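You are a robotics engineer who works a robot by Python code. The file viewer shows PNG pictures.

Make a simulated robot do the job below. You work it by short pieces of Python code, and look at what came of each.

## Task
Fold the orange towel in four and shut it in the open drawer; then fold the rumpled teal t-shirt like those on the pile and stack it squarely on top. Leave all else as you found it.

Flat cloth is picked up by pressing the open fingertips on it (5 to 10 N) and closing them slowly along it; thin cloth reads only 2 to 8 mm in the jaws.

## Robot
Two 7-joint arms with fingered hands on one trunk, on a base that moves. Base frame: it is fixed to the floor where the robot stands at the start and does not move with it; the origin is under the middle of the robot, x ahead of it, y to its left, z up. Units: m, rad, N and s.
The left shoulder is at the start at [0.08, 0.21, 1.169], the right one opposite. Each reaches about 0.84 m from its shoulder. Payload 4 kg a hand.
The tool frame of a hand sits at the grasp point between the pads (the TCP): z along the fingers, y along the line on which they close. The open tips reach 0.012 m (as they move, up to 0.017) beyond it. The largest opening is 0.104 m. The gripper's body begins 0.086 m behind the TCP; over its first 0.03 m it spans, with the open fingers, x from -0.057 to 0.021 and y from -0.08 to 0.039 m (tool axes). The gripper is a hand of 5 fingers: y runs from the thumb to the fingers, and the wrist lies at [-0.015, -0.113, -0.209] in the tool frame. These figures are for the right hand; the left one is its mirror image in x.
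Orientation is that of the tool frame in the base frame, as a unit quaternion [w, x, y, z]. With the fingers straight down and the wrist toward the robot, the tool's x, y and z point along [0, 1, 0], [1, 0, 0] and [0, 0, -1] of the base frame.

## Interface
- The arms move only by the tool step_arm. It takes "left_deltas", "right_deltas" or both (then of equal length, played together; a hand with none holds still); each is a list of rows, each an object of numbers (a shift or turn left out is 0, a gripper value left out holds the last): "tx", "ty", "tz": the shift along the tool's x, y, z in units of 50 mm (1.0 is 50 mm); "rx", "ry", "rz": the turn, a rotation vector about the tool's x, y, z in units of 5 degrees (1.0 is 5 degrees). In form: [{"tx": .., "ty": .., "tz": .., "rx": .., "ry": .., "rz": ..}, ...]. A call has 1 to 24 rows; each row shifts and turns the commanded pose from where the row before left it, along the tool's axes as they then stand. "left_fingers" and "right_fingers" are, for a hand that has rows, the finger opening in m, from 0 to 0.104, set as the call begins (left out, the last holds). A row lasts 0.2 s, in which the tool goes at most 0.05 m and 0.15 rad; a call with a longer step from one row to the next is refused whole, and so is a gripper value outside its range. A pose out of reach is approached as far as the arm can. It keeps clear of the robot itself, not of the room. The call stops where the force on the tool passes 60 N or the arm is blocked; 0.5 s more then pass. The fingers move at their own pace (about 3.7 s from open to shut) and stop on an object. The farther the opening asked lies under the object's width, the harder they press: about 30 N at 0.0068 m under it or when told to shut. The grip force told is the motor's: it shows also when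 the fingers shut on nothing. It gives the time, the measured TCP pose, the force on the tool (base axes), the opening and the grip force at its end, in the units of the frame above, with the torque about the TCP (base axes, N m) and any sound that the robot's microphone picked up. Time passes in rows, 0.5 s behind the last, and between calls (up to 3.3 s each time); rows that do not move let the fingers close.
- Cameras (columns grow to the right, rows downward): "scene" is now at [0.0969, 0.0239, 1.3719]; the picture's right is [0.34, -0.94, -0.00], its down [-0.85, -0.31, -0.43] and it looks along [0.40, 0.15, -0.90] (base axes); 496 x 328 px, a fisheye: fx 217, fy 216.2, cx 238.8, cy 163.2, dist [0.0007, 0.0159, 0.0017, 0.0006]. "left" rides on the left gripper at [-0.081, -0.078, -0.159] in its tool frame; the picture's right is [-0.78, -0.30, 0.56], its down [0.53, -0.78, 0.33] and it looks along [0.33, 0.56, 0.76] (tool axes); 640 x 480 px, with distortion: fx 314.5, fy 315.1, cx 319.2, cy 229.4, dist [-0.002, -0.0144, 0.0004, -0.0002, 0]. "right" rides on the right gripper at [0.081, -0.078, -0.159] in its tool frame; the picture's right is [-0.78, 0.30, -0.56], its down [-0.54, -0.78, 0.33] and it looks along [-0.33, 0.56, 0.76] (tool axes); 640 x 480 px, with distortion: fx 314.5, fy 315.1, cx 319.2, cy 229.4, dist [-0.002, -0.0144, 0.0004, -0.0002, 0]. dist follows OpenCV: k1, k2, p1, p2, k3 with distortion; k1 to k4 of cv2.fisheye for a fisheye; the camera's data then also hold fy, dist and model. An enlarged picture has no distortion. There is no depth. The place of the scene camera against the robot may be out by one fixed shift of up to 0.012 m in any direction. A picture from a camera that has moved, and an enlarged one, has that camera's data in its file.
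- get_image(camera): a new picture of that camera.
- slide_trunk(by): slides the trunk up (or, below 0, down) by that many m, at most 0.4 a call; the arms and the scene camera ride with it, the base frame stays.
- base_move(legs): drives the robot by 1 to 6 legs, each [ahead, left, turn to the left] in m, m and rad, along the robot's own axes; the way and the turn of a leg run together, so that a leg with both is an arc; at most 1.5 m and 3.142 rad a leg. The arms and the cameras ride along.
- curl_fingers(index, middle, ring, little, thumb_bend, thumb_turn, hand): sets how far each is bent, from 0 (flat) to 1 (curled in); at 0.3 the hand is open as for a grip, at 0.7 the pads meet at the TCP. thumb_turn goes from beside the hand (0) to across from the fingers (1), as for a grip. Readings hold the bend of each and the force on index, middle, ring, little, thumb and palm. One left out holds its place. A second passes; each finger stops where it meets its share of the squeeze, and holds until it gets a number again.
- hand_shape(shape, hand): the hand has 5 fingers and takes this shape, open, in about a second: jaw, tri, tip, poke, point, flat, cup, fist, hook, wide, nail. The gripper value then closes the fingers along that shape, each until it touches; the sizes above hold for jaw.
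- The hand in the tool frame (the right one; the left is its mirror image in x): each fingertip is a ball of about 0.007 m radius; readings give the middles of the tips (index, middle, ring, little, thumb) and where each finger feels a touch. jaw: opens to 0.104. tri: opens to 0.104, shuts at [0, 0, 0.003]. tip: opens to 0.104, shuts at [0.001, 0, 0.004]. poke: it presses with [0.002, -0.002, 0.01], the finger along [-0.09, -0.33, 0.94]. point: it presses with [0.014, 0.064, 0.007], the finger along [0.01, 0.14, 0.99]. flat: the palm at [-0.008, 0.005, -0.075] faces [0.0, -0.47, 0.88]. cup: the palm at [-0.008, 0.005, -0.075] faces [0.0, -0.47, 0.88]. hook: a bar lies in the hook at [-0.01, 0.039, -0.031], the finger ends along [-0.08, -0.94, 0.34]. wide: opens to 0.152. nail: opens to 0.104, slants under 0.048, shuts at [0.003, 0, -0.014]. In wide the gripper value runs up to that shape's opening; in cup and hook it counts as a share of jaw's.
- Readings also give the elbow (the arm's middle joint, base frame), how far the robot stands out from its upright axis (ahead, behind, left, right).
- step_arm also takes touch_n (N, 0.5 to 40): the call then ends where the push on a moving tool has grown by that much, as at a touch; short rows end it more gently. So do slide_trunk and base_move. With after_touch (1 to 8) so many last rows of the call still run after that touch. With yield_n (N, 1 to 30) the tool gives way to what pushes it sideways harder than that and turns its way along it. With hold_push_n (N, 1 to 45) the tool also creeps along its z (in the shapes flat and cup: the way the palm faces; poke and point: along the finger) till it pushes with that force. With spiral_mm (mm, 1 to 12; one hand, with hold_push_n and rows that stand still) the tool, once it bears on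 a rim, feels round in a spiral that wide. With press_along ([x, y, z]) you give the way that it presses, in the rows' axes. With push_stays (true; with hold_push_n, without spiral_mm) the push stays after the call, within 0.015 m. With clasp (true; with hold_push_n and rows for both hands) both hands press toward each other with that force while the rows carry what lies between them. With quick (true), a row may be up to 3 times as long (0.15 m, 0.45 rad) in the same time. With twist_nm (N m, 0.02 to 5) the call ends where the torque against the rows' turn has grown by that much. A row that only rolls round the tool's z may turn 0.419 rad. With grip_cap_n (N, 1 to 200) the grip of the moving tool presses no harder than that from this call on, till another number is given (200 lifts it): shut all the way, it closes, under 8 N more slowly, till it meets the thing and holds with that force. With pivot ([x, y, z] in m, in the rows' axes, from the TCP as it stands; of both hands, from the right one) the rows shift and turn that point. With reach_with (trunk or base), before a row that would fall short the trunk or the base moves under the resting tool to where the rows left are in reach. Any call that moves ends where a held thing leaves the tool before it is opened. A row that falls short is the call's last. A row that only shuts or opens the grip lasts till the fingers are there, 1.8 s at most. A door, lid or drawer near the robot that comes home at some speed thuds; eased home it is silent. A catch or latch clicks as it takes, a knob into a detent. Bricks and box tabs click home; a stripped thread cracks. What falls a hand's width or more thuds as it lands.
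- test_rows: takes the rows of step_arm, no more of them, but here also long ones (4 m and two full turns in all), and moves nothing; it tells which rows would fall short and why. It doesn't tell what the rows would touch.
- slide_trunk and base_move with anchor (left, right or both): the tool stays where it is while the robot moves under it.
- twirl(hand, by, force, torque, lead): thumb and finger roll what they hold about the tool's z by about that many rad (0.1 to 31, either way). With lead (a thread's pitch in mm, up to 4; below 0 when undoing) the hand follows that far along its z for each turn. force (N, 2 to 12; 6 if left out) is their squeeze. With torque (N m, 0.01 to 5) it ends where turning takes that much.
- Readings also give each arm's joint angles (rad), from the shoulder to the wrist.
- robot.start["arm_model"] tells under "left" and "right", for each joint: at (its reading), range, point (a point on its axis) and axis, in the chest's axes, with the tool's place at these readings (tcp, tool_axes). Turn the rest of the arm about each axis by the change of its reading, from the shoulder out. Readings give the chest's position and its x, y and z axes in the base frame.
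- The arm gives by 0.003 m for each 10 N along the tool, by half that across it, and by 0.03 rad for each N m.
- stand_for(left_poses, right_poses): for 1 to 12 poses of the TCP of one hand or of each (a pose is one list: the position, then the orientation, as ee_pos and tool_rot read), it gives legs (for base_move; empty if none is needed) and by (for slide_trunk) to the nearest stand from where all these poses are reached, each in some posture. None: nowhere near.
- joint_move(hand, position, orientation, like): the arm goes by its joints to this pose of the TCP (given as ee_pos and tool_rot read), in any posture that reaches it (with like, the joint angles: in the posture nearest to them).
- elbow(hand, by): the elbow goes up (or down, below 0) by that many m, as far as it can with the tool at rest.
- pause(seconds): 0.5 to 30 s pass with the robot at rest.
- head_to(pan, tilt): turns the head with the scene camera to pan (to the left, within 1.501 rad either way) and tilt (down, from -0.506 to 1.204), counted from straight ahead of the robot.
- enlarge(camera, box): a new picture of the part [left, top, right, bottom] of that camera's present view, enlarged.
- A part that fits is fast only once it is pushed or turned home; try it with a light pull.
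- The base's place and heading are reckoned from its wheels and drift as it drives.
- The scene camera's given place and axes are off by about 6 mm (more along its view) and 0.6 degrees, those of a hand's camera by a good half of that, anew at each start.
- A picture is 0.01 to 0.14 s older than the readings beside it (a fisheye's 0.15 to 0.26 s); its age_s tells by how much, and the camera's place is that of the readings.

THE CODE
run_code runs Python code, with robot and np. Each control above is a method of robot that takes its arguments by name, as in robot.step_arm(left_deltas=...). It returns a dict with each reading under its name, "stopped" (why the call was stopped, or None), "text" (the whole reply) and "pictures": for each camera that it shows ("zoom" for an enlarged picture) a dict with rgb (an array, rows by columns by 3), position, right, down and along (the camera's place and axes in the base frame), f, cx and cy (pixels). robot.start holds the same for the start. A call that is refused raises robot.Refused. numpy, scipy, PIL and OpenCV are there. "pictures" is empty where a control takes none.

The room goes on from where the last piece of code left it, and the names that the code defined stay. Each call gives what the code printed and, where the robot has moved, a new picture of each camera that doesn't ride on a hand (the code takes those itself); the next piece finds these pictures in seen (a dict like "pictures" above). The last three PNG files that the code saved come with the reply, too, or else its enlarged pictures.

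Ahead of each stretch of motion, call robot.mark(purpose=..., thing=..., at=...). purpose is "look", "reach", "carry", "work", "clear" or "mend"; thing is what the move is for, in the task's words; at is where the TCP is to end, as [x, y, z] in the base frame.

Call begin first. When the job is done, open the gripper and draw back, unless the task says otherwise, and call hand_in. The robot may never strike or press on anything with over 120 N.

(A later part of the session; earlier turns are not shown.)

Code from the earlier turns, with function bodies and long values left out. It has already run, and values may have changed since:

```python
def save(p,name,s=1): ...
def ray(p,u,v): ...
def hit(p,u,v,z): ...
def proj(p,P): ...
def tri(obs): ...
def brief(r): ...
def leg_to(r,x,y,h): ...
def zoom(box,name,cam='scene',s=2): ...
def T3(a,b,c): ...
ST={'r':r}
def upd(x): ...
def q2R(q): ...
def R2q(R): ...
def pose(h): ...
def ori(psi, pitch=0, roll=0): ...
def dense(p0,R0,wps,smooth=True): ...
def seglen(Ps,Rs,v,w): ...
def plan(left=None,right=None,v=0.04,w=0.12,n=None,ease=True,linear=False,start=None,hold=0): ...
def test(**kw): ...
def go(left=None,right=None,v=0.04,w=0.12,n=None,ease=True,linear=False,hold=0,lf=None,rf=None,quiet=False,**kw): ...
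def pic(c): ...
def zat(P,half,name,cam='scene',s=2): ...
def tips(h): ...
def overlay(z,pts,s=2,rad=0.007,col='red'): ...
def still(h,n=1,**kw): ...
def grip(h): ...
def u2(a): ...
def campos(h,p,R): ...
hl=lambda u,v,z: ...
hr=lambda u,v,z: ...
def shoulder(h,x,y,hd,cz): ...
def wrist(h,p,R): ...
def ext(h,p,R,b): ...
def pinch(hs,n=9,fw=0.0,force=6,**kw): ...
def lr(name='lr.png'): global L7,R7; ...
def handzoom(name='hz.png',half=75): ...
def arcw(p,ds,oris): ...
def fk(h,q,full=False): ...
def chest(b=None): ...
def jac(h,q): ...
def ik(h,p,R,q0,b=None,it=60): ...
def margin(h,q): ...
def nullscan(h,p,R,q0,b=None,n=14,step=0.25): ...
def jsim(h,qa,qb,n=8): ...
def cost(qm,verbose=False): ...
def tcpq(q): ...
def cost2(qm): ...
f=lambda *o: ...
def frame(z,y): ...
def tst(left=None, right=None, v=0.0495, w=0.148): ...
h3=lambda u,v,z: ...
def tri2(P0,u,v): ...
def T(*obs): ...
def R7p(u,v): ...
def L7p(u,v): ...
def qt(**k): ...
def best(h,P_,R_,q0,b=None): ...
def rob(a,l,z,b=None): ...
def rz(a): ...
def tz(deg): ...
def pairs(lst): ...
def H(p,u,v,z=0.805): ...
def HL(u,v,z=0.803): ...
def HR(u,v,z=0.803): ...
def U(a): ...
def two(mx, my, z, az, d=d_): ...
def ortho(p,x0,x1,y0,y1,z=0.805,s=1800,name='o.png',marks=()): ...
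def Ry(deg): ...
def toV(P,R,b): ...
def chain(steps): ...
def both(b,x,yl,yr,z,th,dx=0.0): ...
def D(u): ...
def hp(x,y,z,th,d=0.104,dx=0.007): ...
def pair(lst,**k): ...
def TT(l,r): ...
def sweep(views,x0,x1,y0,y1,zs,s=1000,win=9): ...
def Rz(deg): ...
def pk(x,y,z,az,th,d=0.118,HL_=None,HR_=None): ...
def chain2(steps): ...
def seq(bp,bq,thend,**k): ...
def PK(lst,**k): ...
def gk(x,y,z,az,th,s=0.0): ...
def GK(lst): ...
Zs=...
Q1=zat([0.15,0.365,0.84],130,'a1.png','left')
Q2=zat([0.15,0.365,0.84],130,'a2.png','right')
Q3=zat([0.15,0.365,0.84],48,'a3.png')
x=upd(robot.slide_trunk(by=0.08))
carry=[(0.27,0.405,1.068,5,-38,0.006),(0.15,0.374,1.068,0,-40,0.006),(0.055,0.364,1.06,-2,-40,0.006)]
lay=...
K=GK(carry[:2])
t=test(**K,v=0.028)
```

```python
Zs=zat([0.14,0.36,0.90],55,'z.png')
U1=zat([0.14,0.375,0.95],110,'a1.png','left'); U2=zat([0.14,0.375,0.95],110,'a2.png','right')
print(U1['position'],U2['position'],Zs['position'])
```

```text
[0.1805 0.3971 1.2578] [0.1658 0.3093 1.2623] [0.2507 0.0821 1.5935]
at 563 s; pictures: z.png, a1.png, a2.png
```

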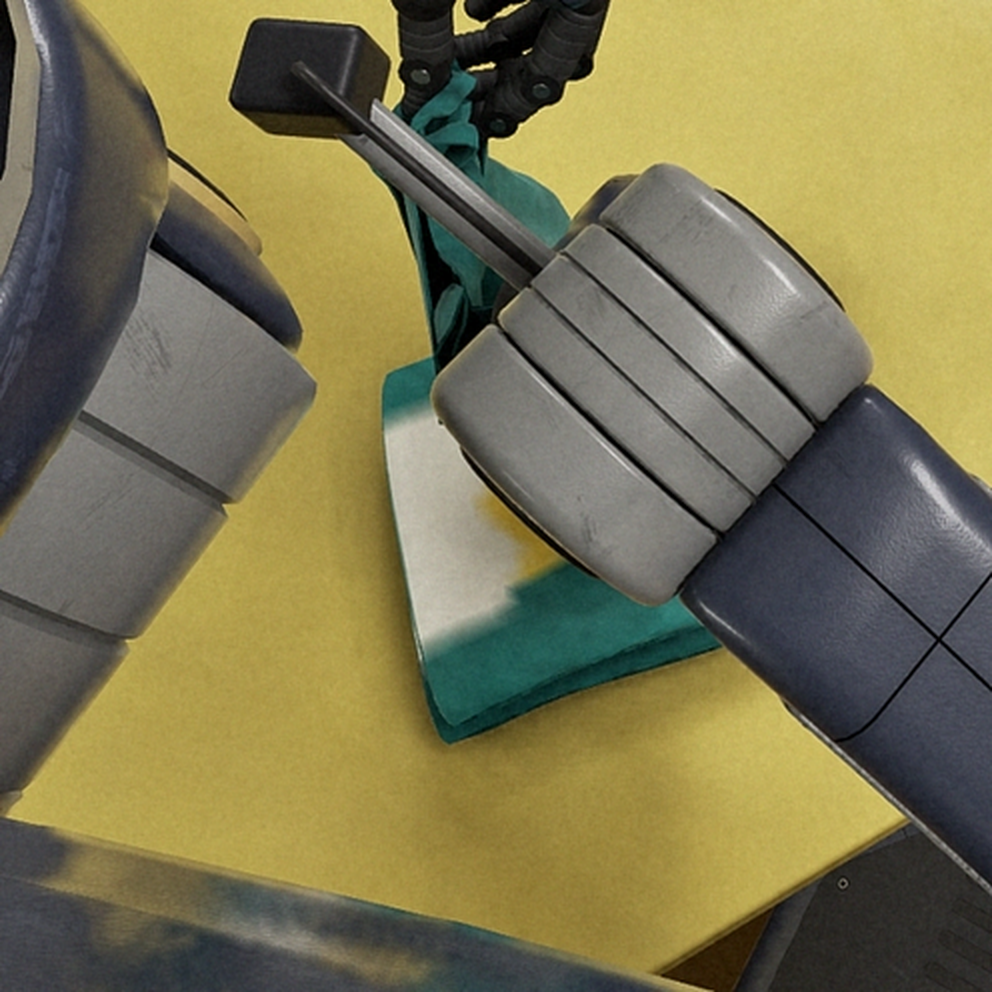

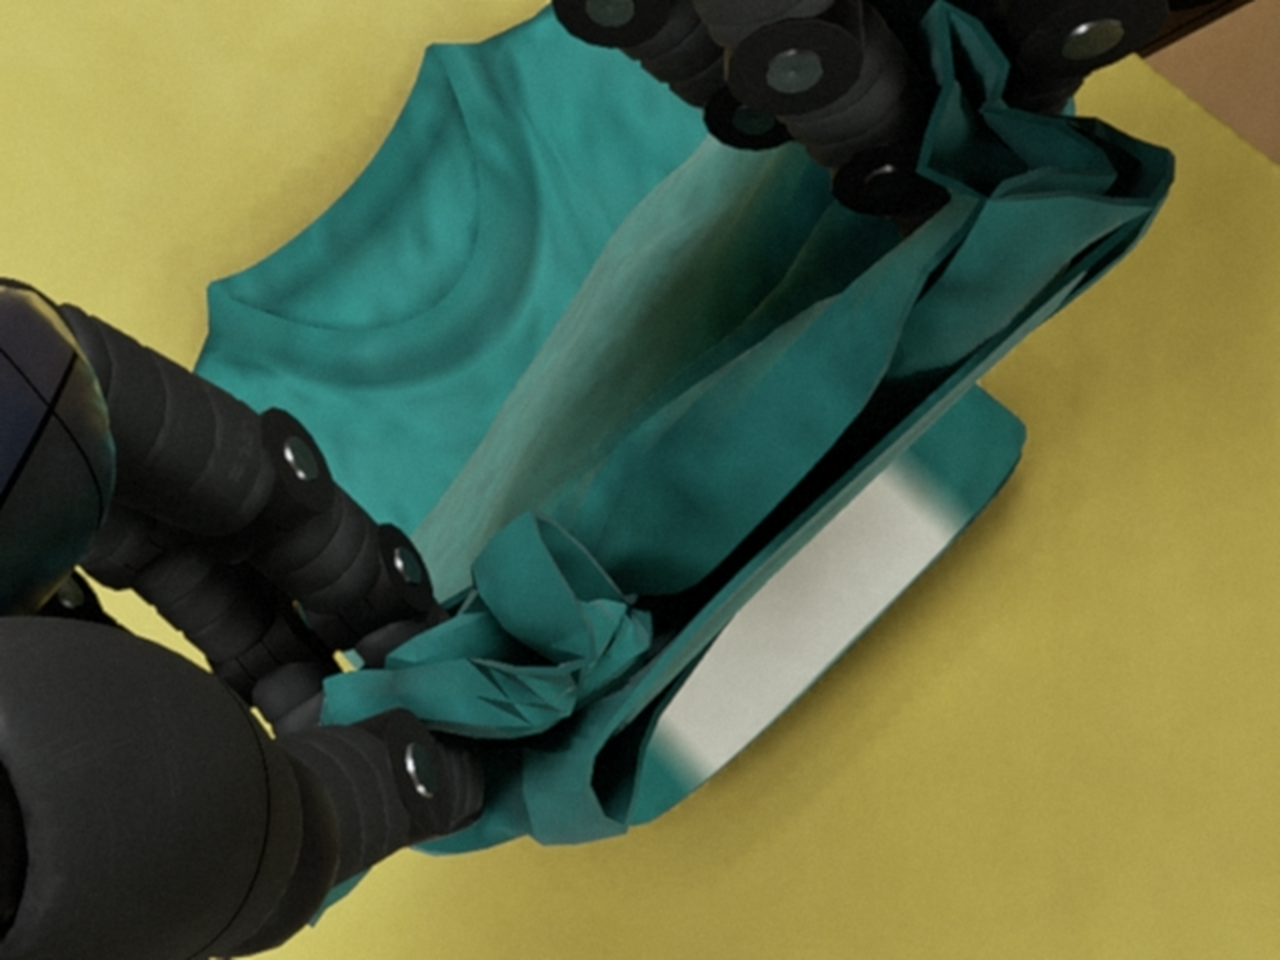

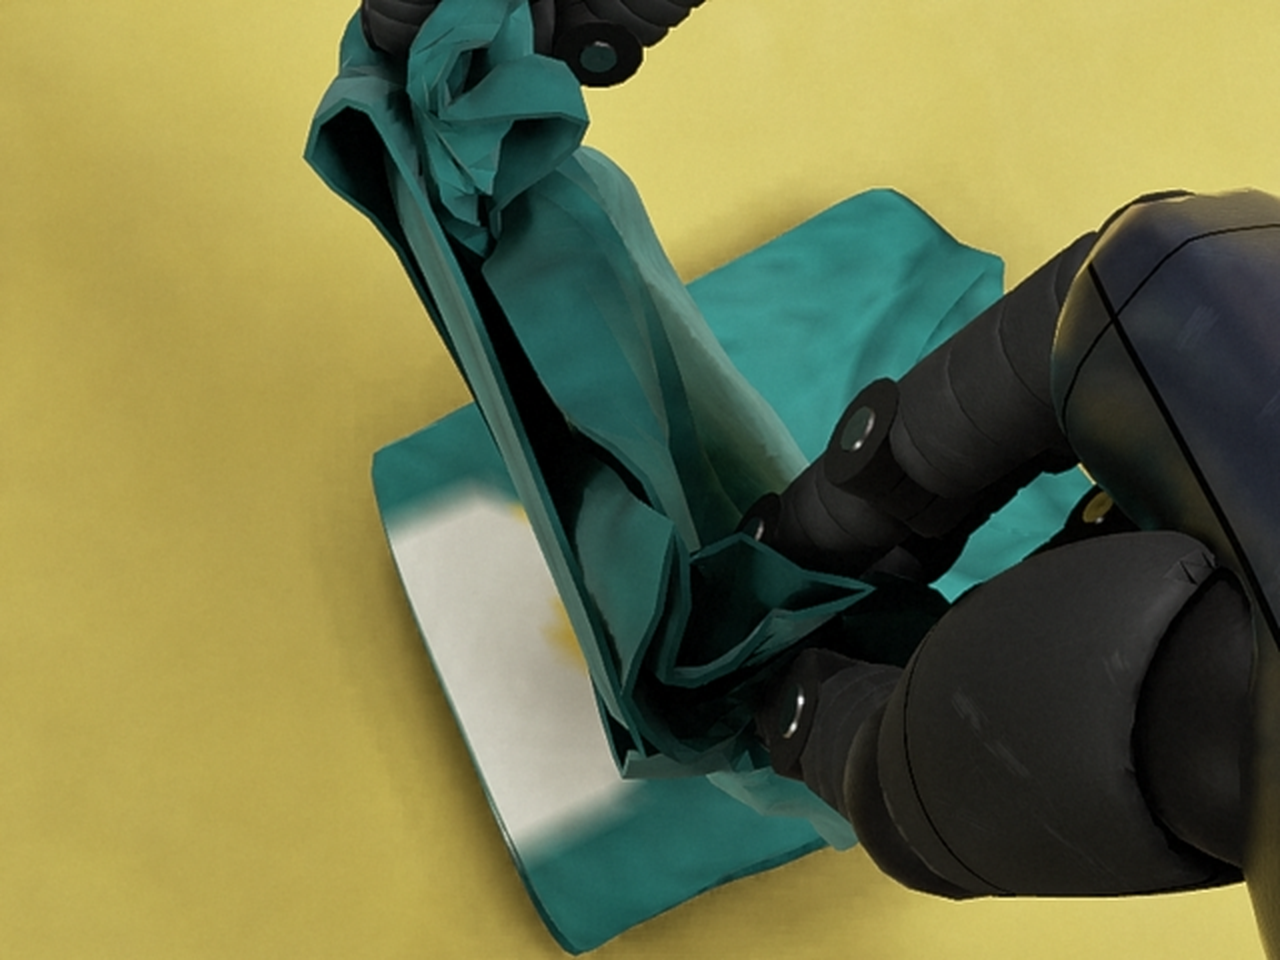

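```python
for z in (0.89,0.92): print(z,H(U2,615,165,z),H(U2,800,460,z),H(U1,610,250,z),H(U1,420,530,z),H(U2,850,848,z),H(Zs,555,200,z))
print('far collar tip',T((U1,627,830),(U2,305,155)),'near collar tip',T((U1,1172,160),(U2,625,775)))
print('far bottom corner',T((U2,610,160),(Zs,545,190)))
print(pose('left')[0],pose('right')[0])
```

```text
0.89 [0.169 0.474 0.89 ] [0.177 0.373 0.89 ] [0.179 0.33  0.89 ] [0.167 0.419 0.89 ] [0.141 0.275 0.89 ] [0.159 0.478 0.89 ]
0.92 [0.169 0.461 0.92 ] [0.176 0.368 0.92 ] [0.179 0.336 0.92 ] [0.168 0.417 0.92 ] [0.143 0.278 0.92 ] [0.163 0.461 0.92 ]
far collar tip (array([0.1249, 0.4204, 1.0681]), [0.001, 0.001]) near collar tip (array([0.1347, 0.3134, 1.0869]), [0.0018, 0.0018])
far bottom corner (array([0.1673, 0.4392, 0.9719]), [0.0007, 0.0007])
[0.1503 0.4358 1.0686] [0.1494 0.3129 1.0686]
at 563 s; pictures: none, as the robot has not moved
```

```python
A=[(0.09,0.369,1.066,-1.5,-40,0.006),(0.05,0.367,1.052,-2.5,-40,0.006),(0.05,0.367,1.026,-2.5,-42,0.006),(0.102,0.366,1.006,-2.5,-52,0.006),(0.15,0.365,0.976,-2.5,-63,0.007)]
B=[(0.196,0.364,0.933,-2,-77,0.008),(0.226,0.363,0.888,-2,-90,0.01),(0.27,0.363,0.90,-2,-90,0.02)]
print(qt(**GK(A+B)))
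K=GK(A[:3]); t=test(**K,v=0.016)
if 'every row is in reach' in t['text']:
    go(**K,v=0.016)
    lr(); Zs=zat([0.1,0.36,0.88],55,'z.png')
    print(ST['r']['left_joint angles'],ST['r']['right_joint angles'],ST['r']['left_elbow'],ST['r']['right_elbow'])
```

```text
(True, 'every row is in reach\n')
10 rows: every row is in reach
left fingertips at the last pose, as now bent (base frame): [[0.06, 0.414, 1.013], [0.064, 0.432, 1.011], [0.066, 0.449, 1.012], [0.08, 0.464, 1.015], [0.051, 0.425, 1.024]]
right fingertips at the last pose, as now bent (base frame): [[0.048, 0.317, 1.02], [0.063, 0.31, 1.01], [0.065, 0.289, 1.008], [0.079, 0.278, 1.01], [0.053, 0.302, 1.021]]
{'t': 565.4, 'stopped': None, 'left_ee_pos': [0.0524, 0.4277, 1.0262], 'left_ft_force': [-3.4, -2.8, 0.5], 'left_opening': 0.0037, 'right_ee_pos': [0.0474, 0.3056, 1.0258], 'right_ft_force': [-1.6, 2.1, 0.0], 'right_opening': 0.0039, 'robot x, y, heading': [0.1951, -0.0157, 0.704]}
  > left joints allow a turn about the tool's z of: [2.793, -1.92]
  > right joints allow a turn about the tool's z of: [1.92, -1.396]
left err [-0.0003 -0.0007  0.0002] roterr 0.4 rows 10
right err [ 0.0001  0.     -0.0002] roterr 0.4 rows 10
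[1.805, 1.45, -2.019, 1.883, 1.457, -1.436, -0.855] [-1.522, 0.56, -0.082, 1.328, -0.161, -1.428, 1.834] [-0.129, 0.362, 1.354] [0.307, -0.008, 1.116]
at 566 s; pictures: scene, lr.png, z.png
```

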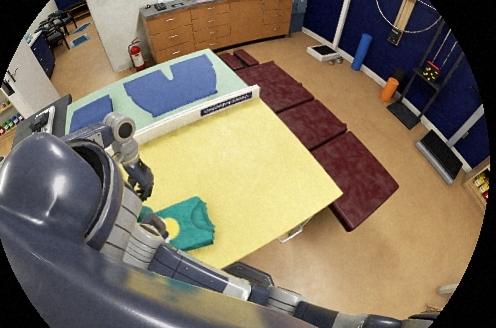

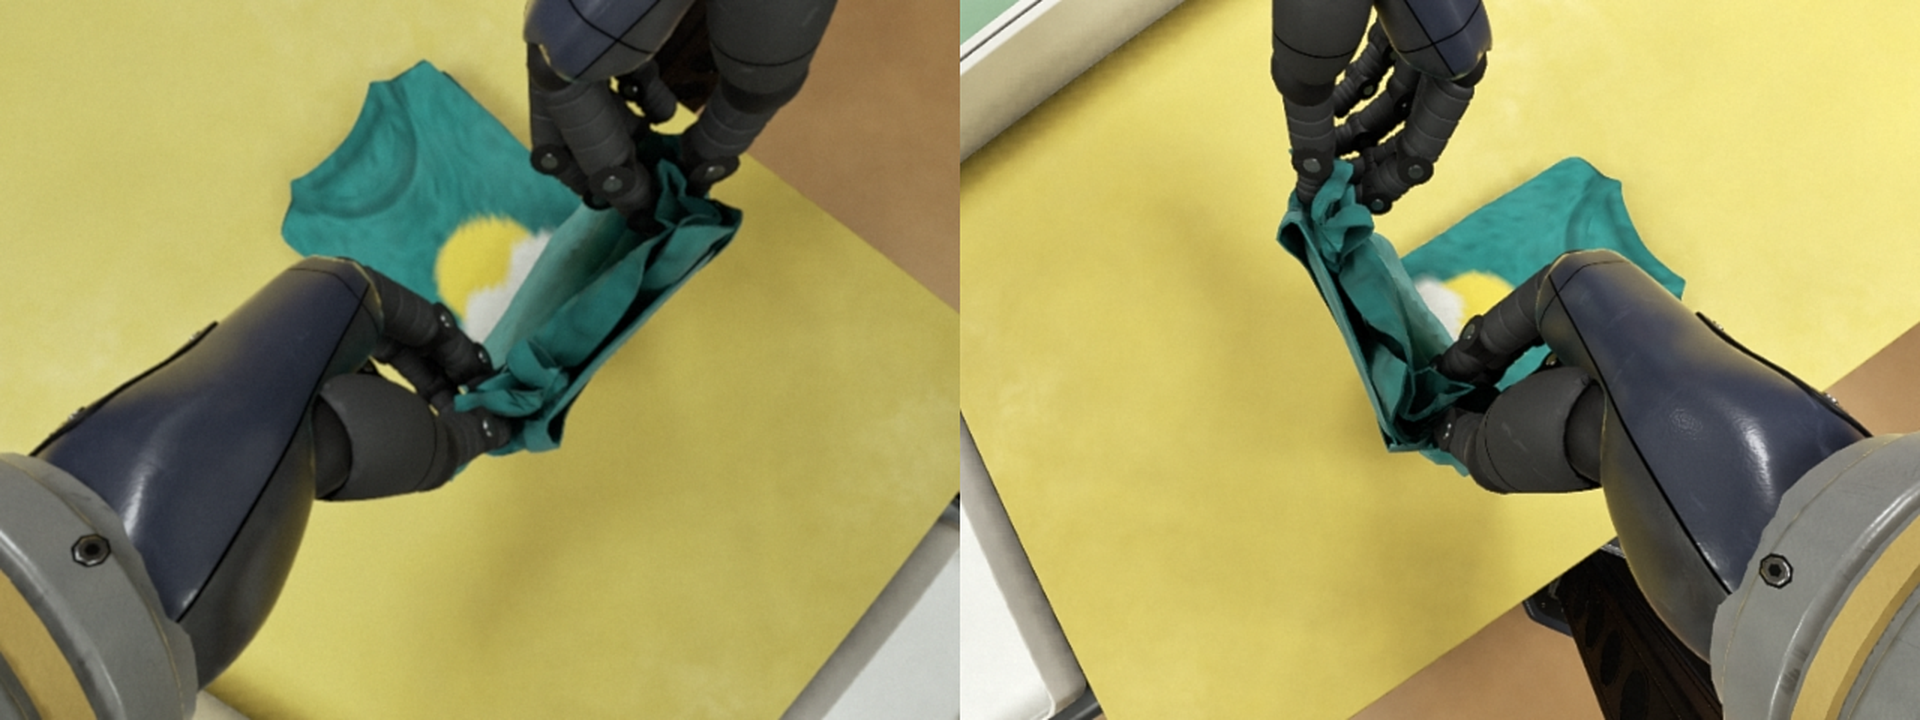

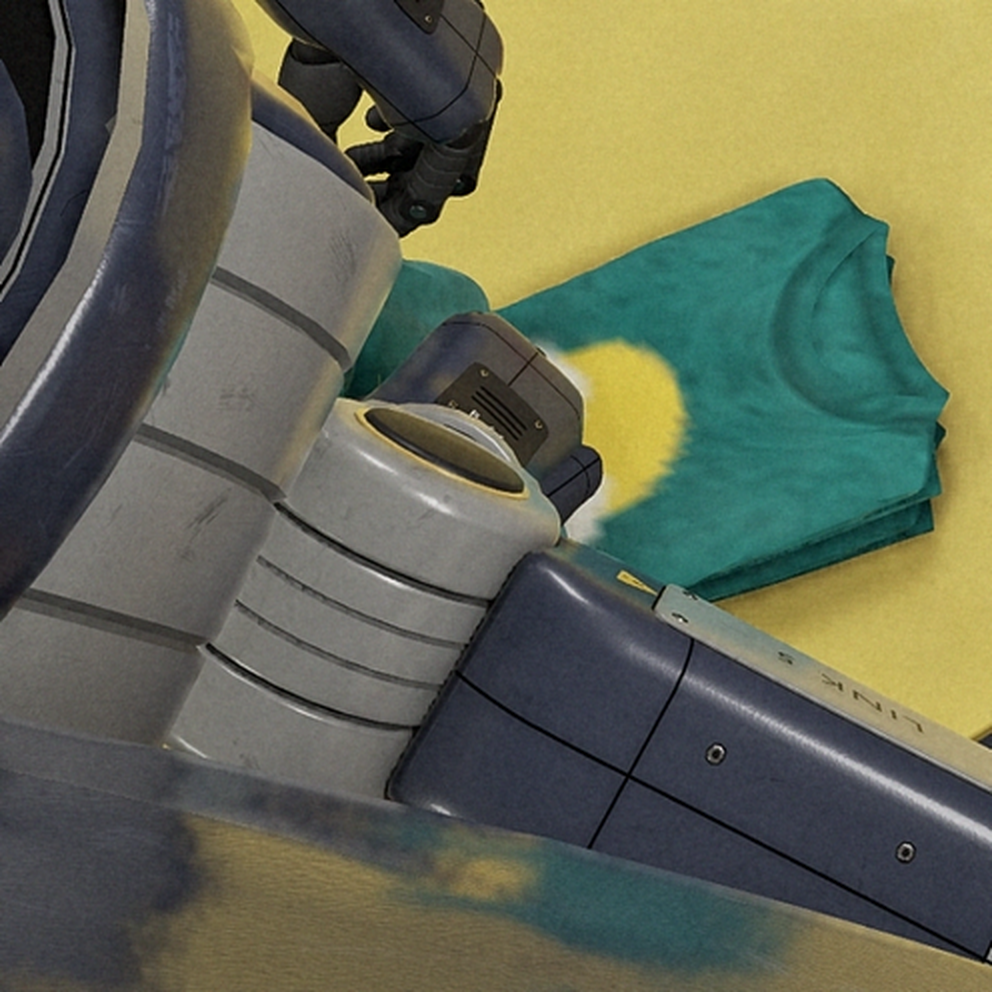

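```python
A2=[(0.075,0.3665,1.014,-2.5,-47,0.006),(0.108,0.366,0.998,-2.5,-54,0.006),(0.152,0.365,0.968,-2.5,-65,0.007),(0.183,0.364,0.94,-2.2,-74,0.008)]
K=GK(A2); t=test(**K,v=0.014,w=0.07)
if 'every row is in reach' in t['text']:
    go(**K,v=0.014,w=0.07)
    lr(); Zs=zat([0.14,0.36,0.86],50,'z.png')
    print(ST['r']['left_joint angles'],ST['r']['right_joint angles'],ST['r']['left_elbow'],ST['r']['right_elbow'])
```

```text
13 rows: every row is in reach
left fingertips at the last pose, as now bent (base frame): [[0.185, 0.414, 0.925], [0.187, 0.432, 0.921], [0.19, 0.449, 0.921], [0.203, 0.464, 0.917], [0.184, 0.424, 0.939]]
right fingertips at the last pose, as now bent (base frame): [[0.178, 0.313, 0.935], [0.185, 0.306, 0.919], [0.186, 0.286, 0.915], [0.198, 0.274, 0.909], [0.182, 0.298, 0.933]]
{'t': 569.2, 'stopped': None, 'left_ee_pos': [0.1859, 0.4268, 0.9395], 'left_ft_force': [-6.9, -4.8, 4.4], 'left_opening': 0.0037, 'right_ee_pos': [0.1807, 0.3018, 0.9399], 'right_ft_force': [-0.9, 2.7, -0.2], 'right_opening': 0.0039, 'robot x, y, heading': [0.1951, -0.0157, 0.704]}
  > left joints allow a turn about the tool's z of: [1.047, -2.094]
  > right joints allow a turn about the tool's z of: [1.92, -1.92]
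left err [ 0.0004  0.0004 -0.0005] roterr 0.4 rows 13
right err [ 0.0002  0.0002 -0.0001] roterr 0.4 rows 13
[0.864, 1.105, -2.066, 1.211, 1.396, -1.686, -0.354] [-1.157, 0.117, 0.161, 1.36, 0.691, -0.911, 1.11] [0.106, 0.471, 1.254] [0.385, -0.108, 1.08]
at 571 s; pictures: scene, lr.png, z.png
```

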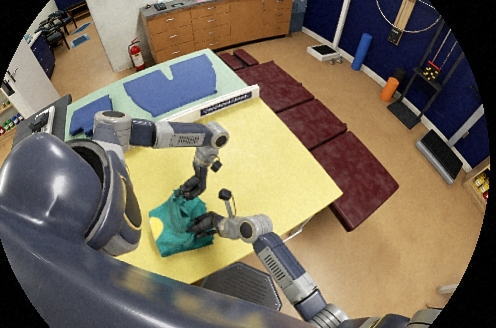

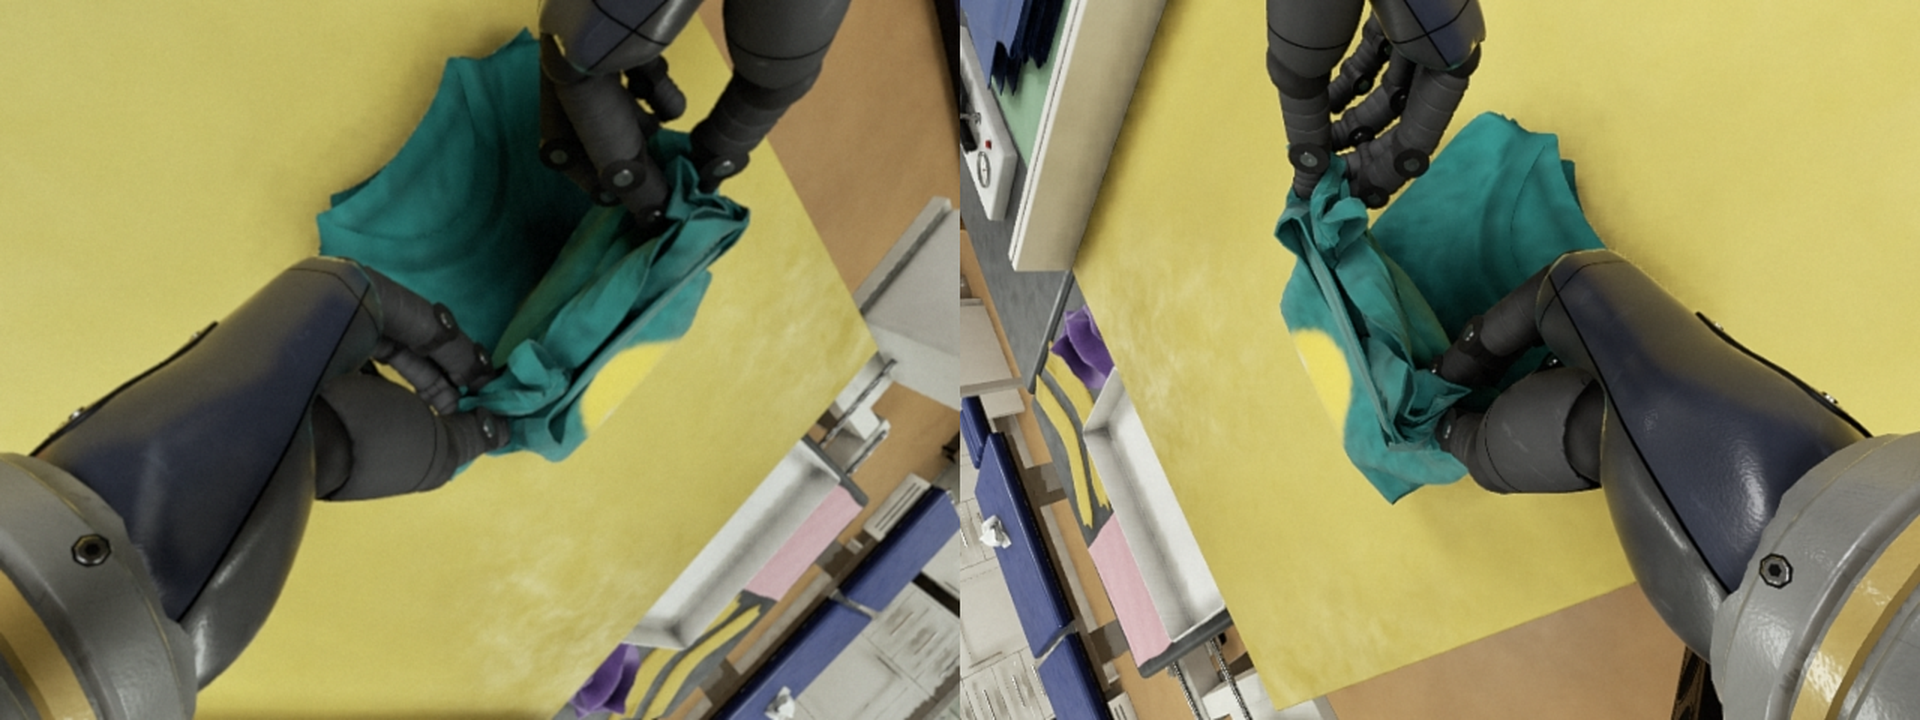

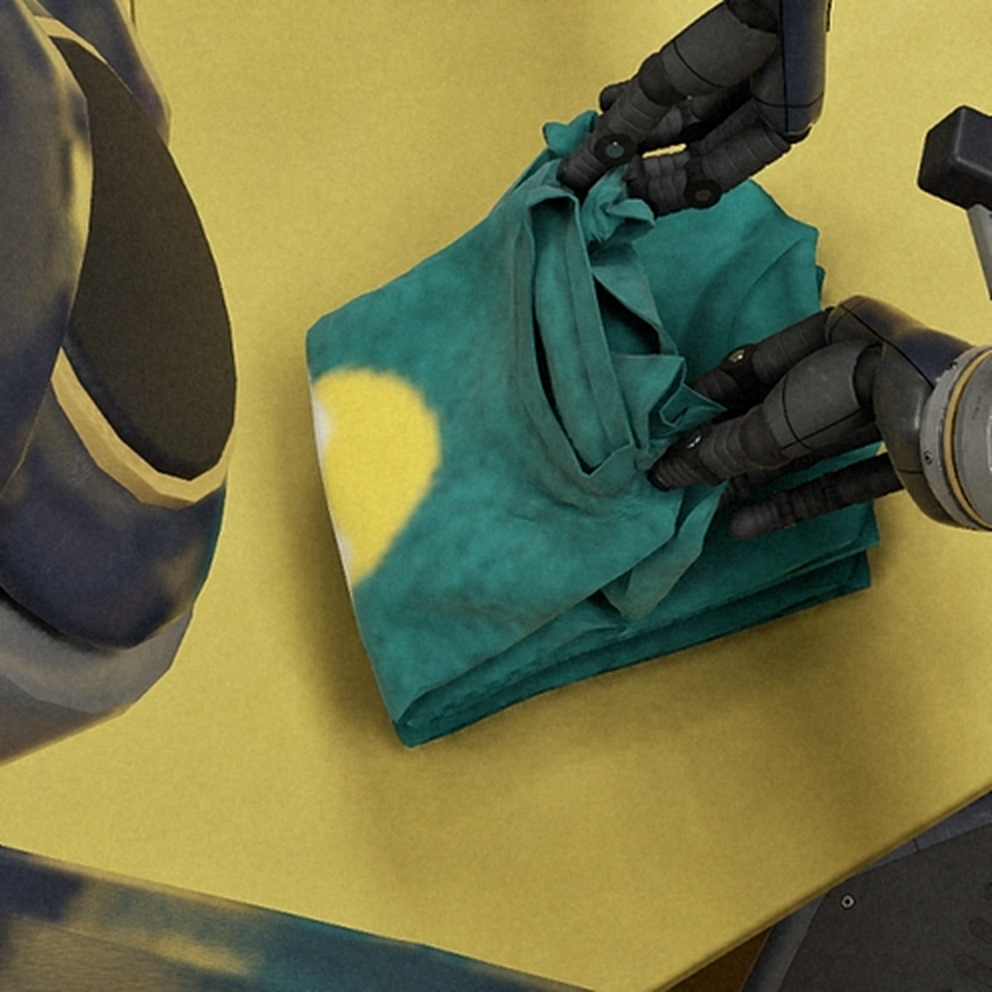

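```python
print('fold',H(Zs,393,720,0.85),H(Zs,308,332,0.865),H(Zs,345,570,0.865))
K=GK([(0.206,0.3635,0.917,-2,-83,0.007),(0.222,0.363,0.897,-2,-90,0.006)]); t=test(**K,v=0.01,w=0.06,ease=False)
if 'every row is in reach' in t['text']:
    go(**K,v=0.01,w=0.06,ease=False)
    lr(); Zs=zat([0.15,0.36,0.86],45,'z.png')
    print(ST['r']['left_joint angles'],ST['r']['right_joint angles'],ST['r']['left_elbow'],ST['r']['right_elbow'])
```

```text
fold [0.044 0.28  0.85 ] [0.047 0.444 0.865] [0.042 0.339 0.865]
6 rows: every row is in reach
left fingertips at the last pose, as now bent (base frame): [[0.219, 0.411, 0.883], [0.221, 0.43, 0.88], [0.223, 0.447, 0.878], [0.235, 0.462, 0.871], [0.222, 0.422, 0.897]]
right fingertips at the last pose, as now bent (base frame): [[0.216, 0.312, 0.894], [0.218, 0.307, 0.876], [0.218, 0.286, 0.872], [0.228, 0.275, 0.862], [0.219, 0.298, 0.89]]
{'t': 572.8, 'stopped': None, 'left_ee_pos': [0.2241, 0.4251, 0.8967], 'left_ft_force': [-5.5, -4.6, 5.0], 'left_opening': 0.0037, 'right_ee_pos': [0.2192, 0.3019, 0.8973], 'right_ft_force': [-1.8, 3.0, -0.7], 'right_opening': 0.0032, 'robot x, y, heading': [0.1951, -0.0157, 0.704]}
  > left joints allow a turn about the tool's z of: [0.175, -2.094]
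  > right joints allow a turn about the tool's z of: [1.396, -1.047]
left err [-0.0001  0.0007 -0.0003] roterr 0.5 rows 6
right err [-0.0006  0.0003  0.0003] roterr 0.2 rows 6
[0.368, 0.915, -1.99, 0.532, 1.44, -1.787, -0.487] [-1.005, 0.18, 0.278, 0.97, 1.208, -0.99, 0.536] [0.222, 0.42, 1.203] [0.382, -0.089, 1.081]
at 573 s; pictures: scene, lr.png, z.png
```

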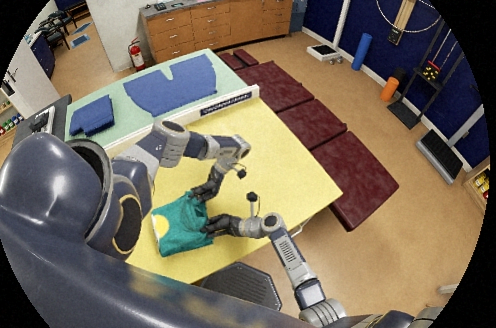

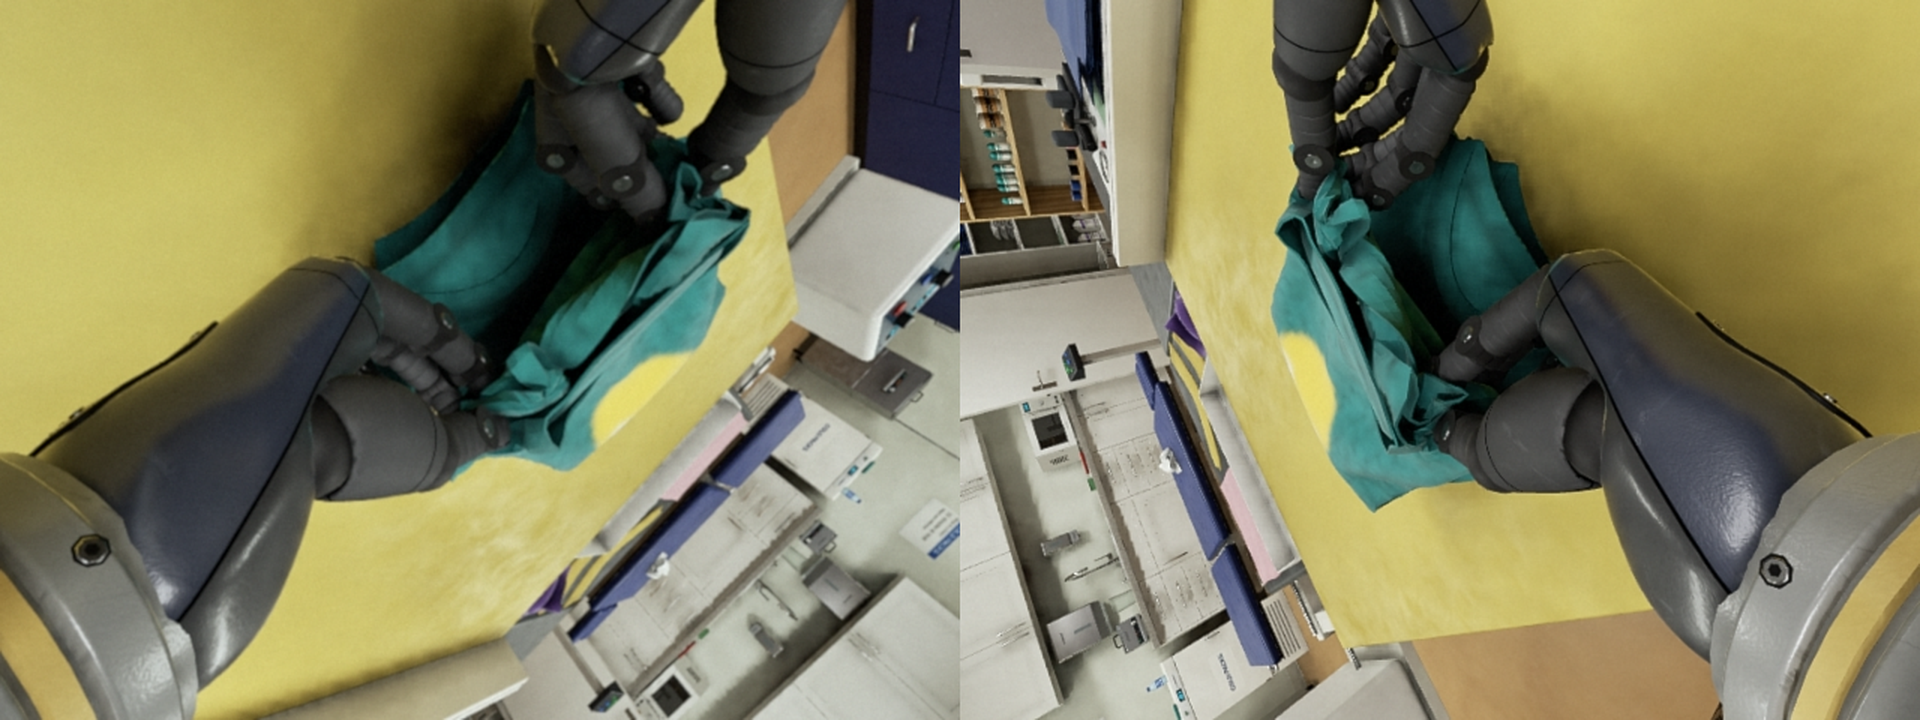

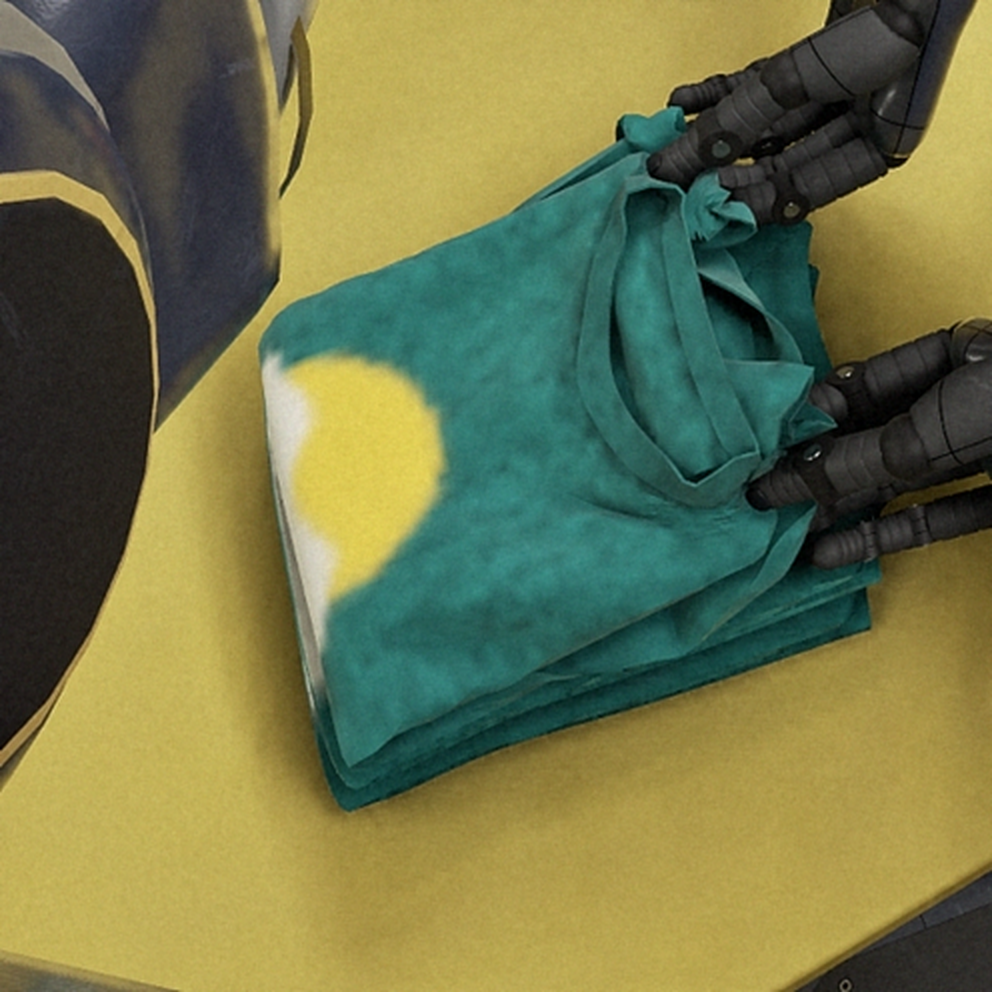

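```python
print('fold',H(Zs,352,762,0.855),H(Zs,265,330,0.865))
K=GK([(0.245,0.363,0.898,-2,-88,0.012),(0.285,0.363,0.91,-2,-78,0.03),(0.32,0.365,0.96,-2,-45,0.06)]); t=test(**K,v=0.018,w=0.1)
if 'every row is in reach' in t['text']:
    robot.mark(purpose='clear',thing='teal t-shirt on the pile',at=[0.32,0.365,0.96])
    still(['left','right'],3,left_fingers=0.028,right_fingers=0.028)
    go(**K,v=0.018,w=0.1)
    lr(); Zs=zat([0.15,0.36,0.86],45,'z.png')
    print(ST['r']['left_joint angles'],ST['r']['right_joint angles'],ST['r']['left_elbow'],ST['r']['right_elbow'])
```

```text
fold [0.054 0.281 0.855] [0.059 0.443 0.865]
11 rows: every row is in reach
left fingertips at the last pose, as now bent (base frame): [[0.329, 0.439, 0.947], [0.333, 0.458, 0.945], [0.336, 0.474, 0.945], [0.349, 0.489, 0.947], [0.322, 0.45, 0.958]]
right fingertips at the last pose, as now bent (base frame): [[0.316, 0.288, 0.957], [0.332, 0.281, 0.942], [0.334, 0.26, 0.941], [0.348, 0.249, 0.942], [0.322, 0.272, 0.955]]
{'t': 574.9, 'stopped': None, 'left_ee_pos': [0.2242, 0.4251, 0.8967], 'left_ft_force': [-5.2, -3.5, 5.1], 'left_opening': 0.0297, 'right_ee_pos': [0.2189, 0.3018, 0.8985], 'right_ft_force': [-1.4, 1.8, 2.9], 'right_opening': 0.0292, 'robot x, y, heading': [0.1951, -0.0156, 0.704]}
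  > left joints allow a turn about the tool's z of: [0.175, -2.094]
  > right joints allow a turn about the tool's z of: [1.396, -1.047]
{'t': 578.5, 'stopped': None, 'left_ee_pos': [0.3226, 0.4536, 0.9599], 'left_ft_force': [-2.2, -1.0, 1.7], 'left_opening': 0.0294, 'right_ee_pos': [0.3173, 0.2758, 0.9579], 'right_ft_force': [-2.8, 0.7, 0.8], 'right_opening': 0.0292, 'robot x, y, heading': [0.1951, -0.0157, 0.704]}
  > left joints allow a turn about the tool's z of: [1.047, -2.793]
  > right joints allow a turn about the tool's z of: [1.222, -3.491]
left err [-0.0005  0.0002 -0.0001] roterr 0.3 rows 11
right err [ 0.0004 -0.0008 -0.0021] roterr 0.2 rows 11
[0.817, 1.176, -1.803, 1.223, 1.471, -1.464, -0.499] [-0.998, 0.066, 0.162, 1.691, 0.211, -1.279, 1.077] [0.117, 0.478, 1.271] [0.389, -0.123, 1.081]
at 578 s; pictures: scene, lr.png, z.png
```

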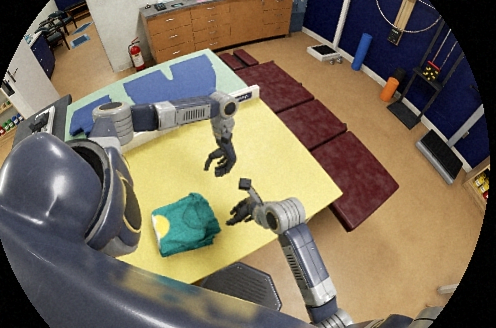

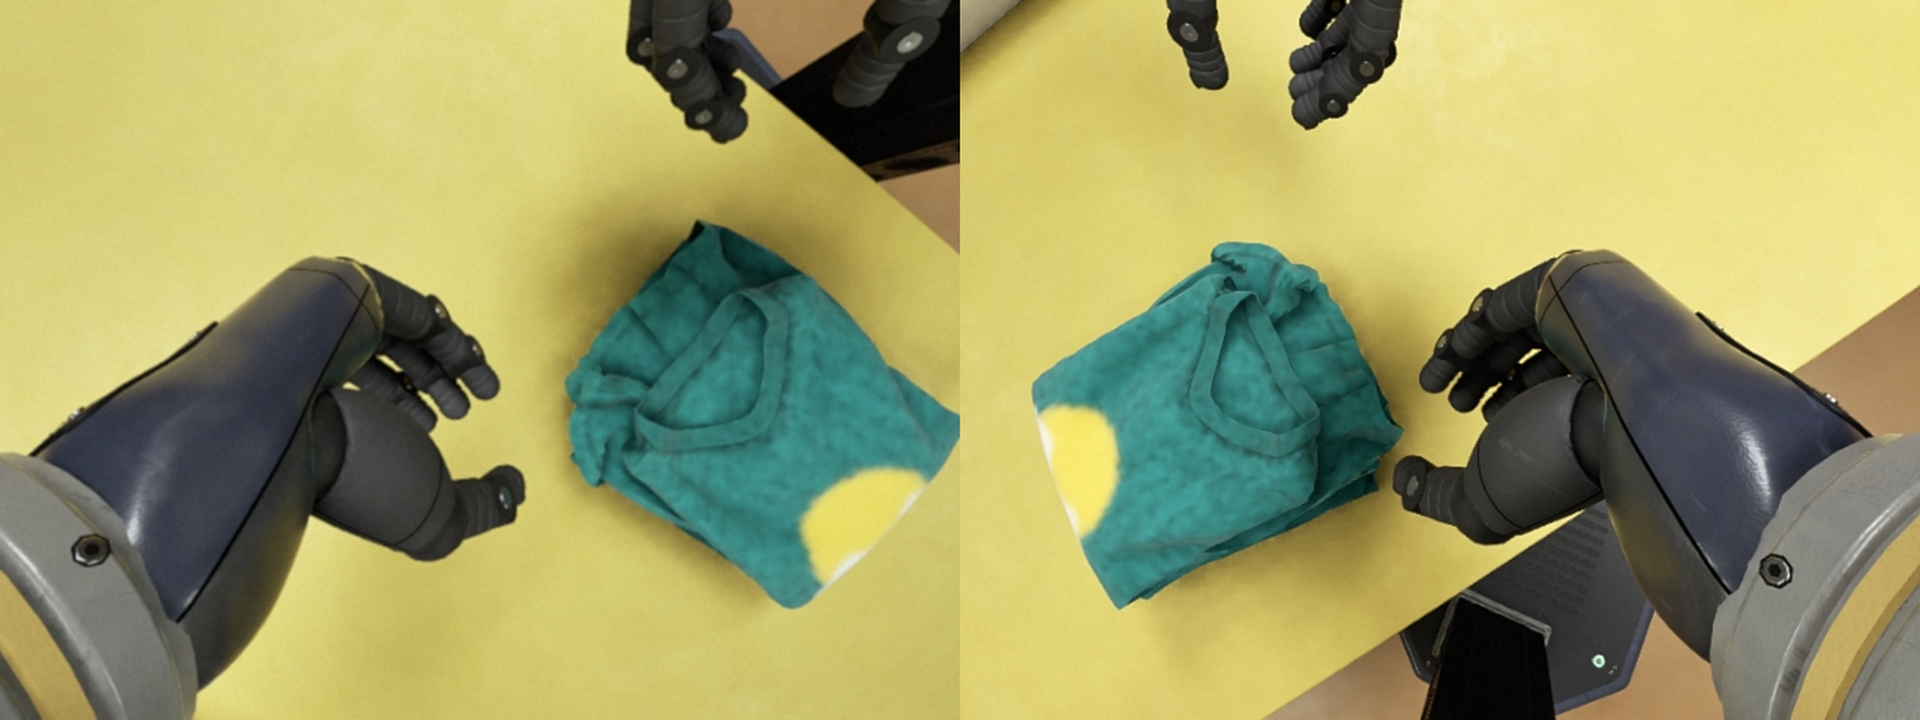

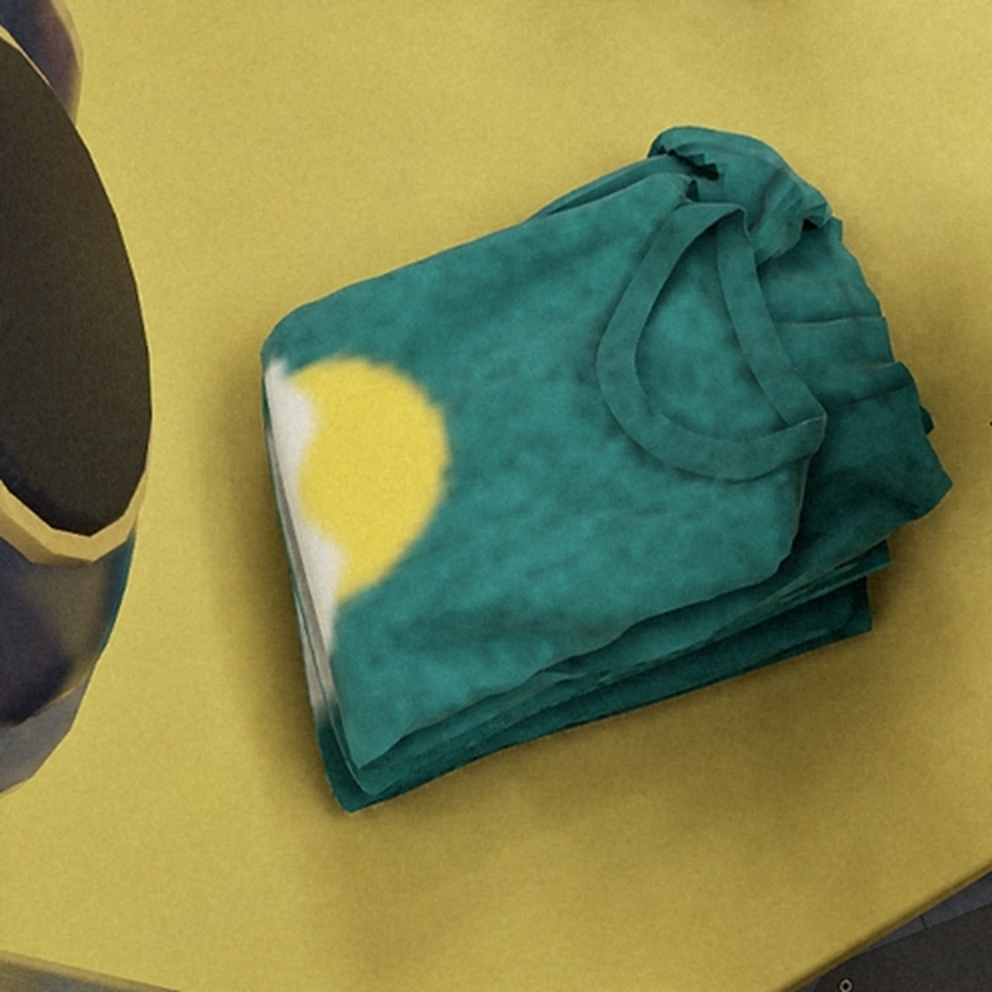

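```python
V1=zat([0.18,0.365,0.86],140,'a1.png','left'); V2=zat([0.18,0.365,0.86],140,'a2.png','right')
```

```text
at 578 s; pictures: a1.png, a2.png
```

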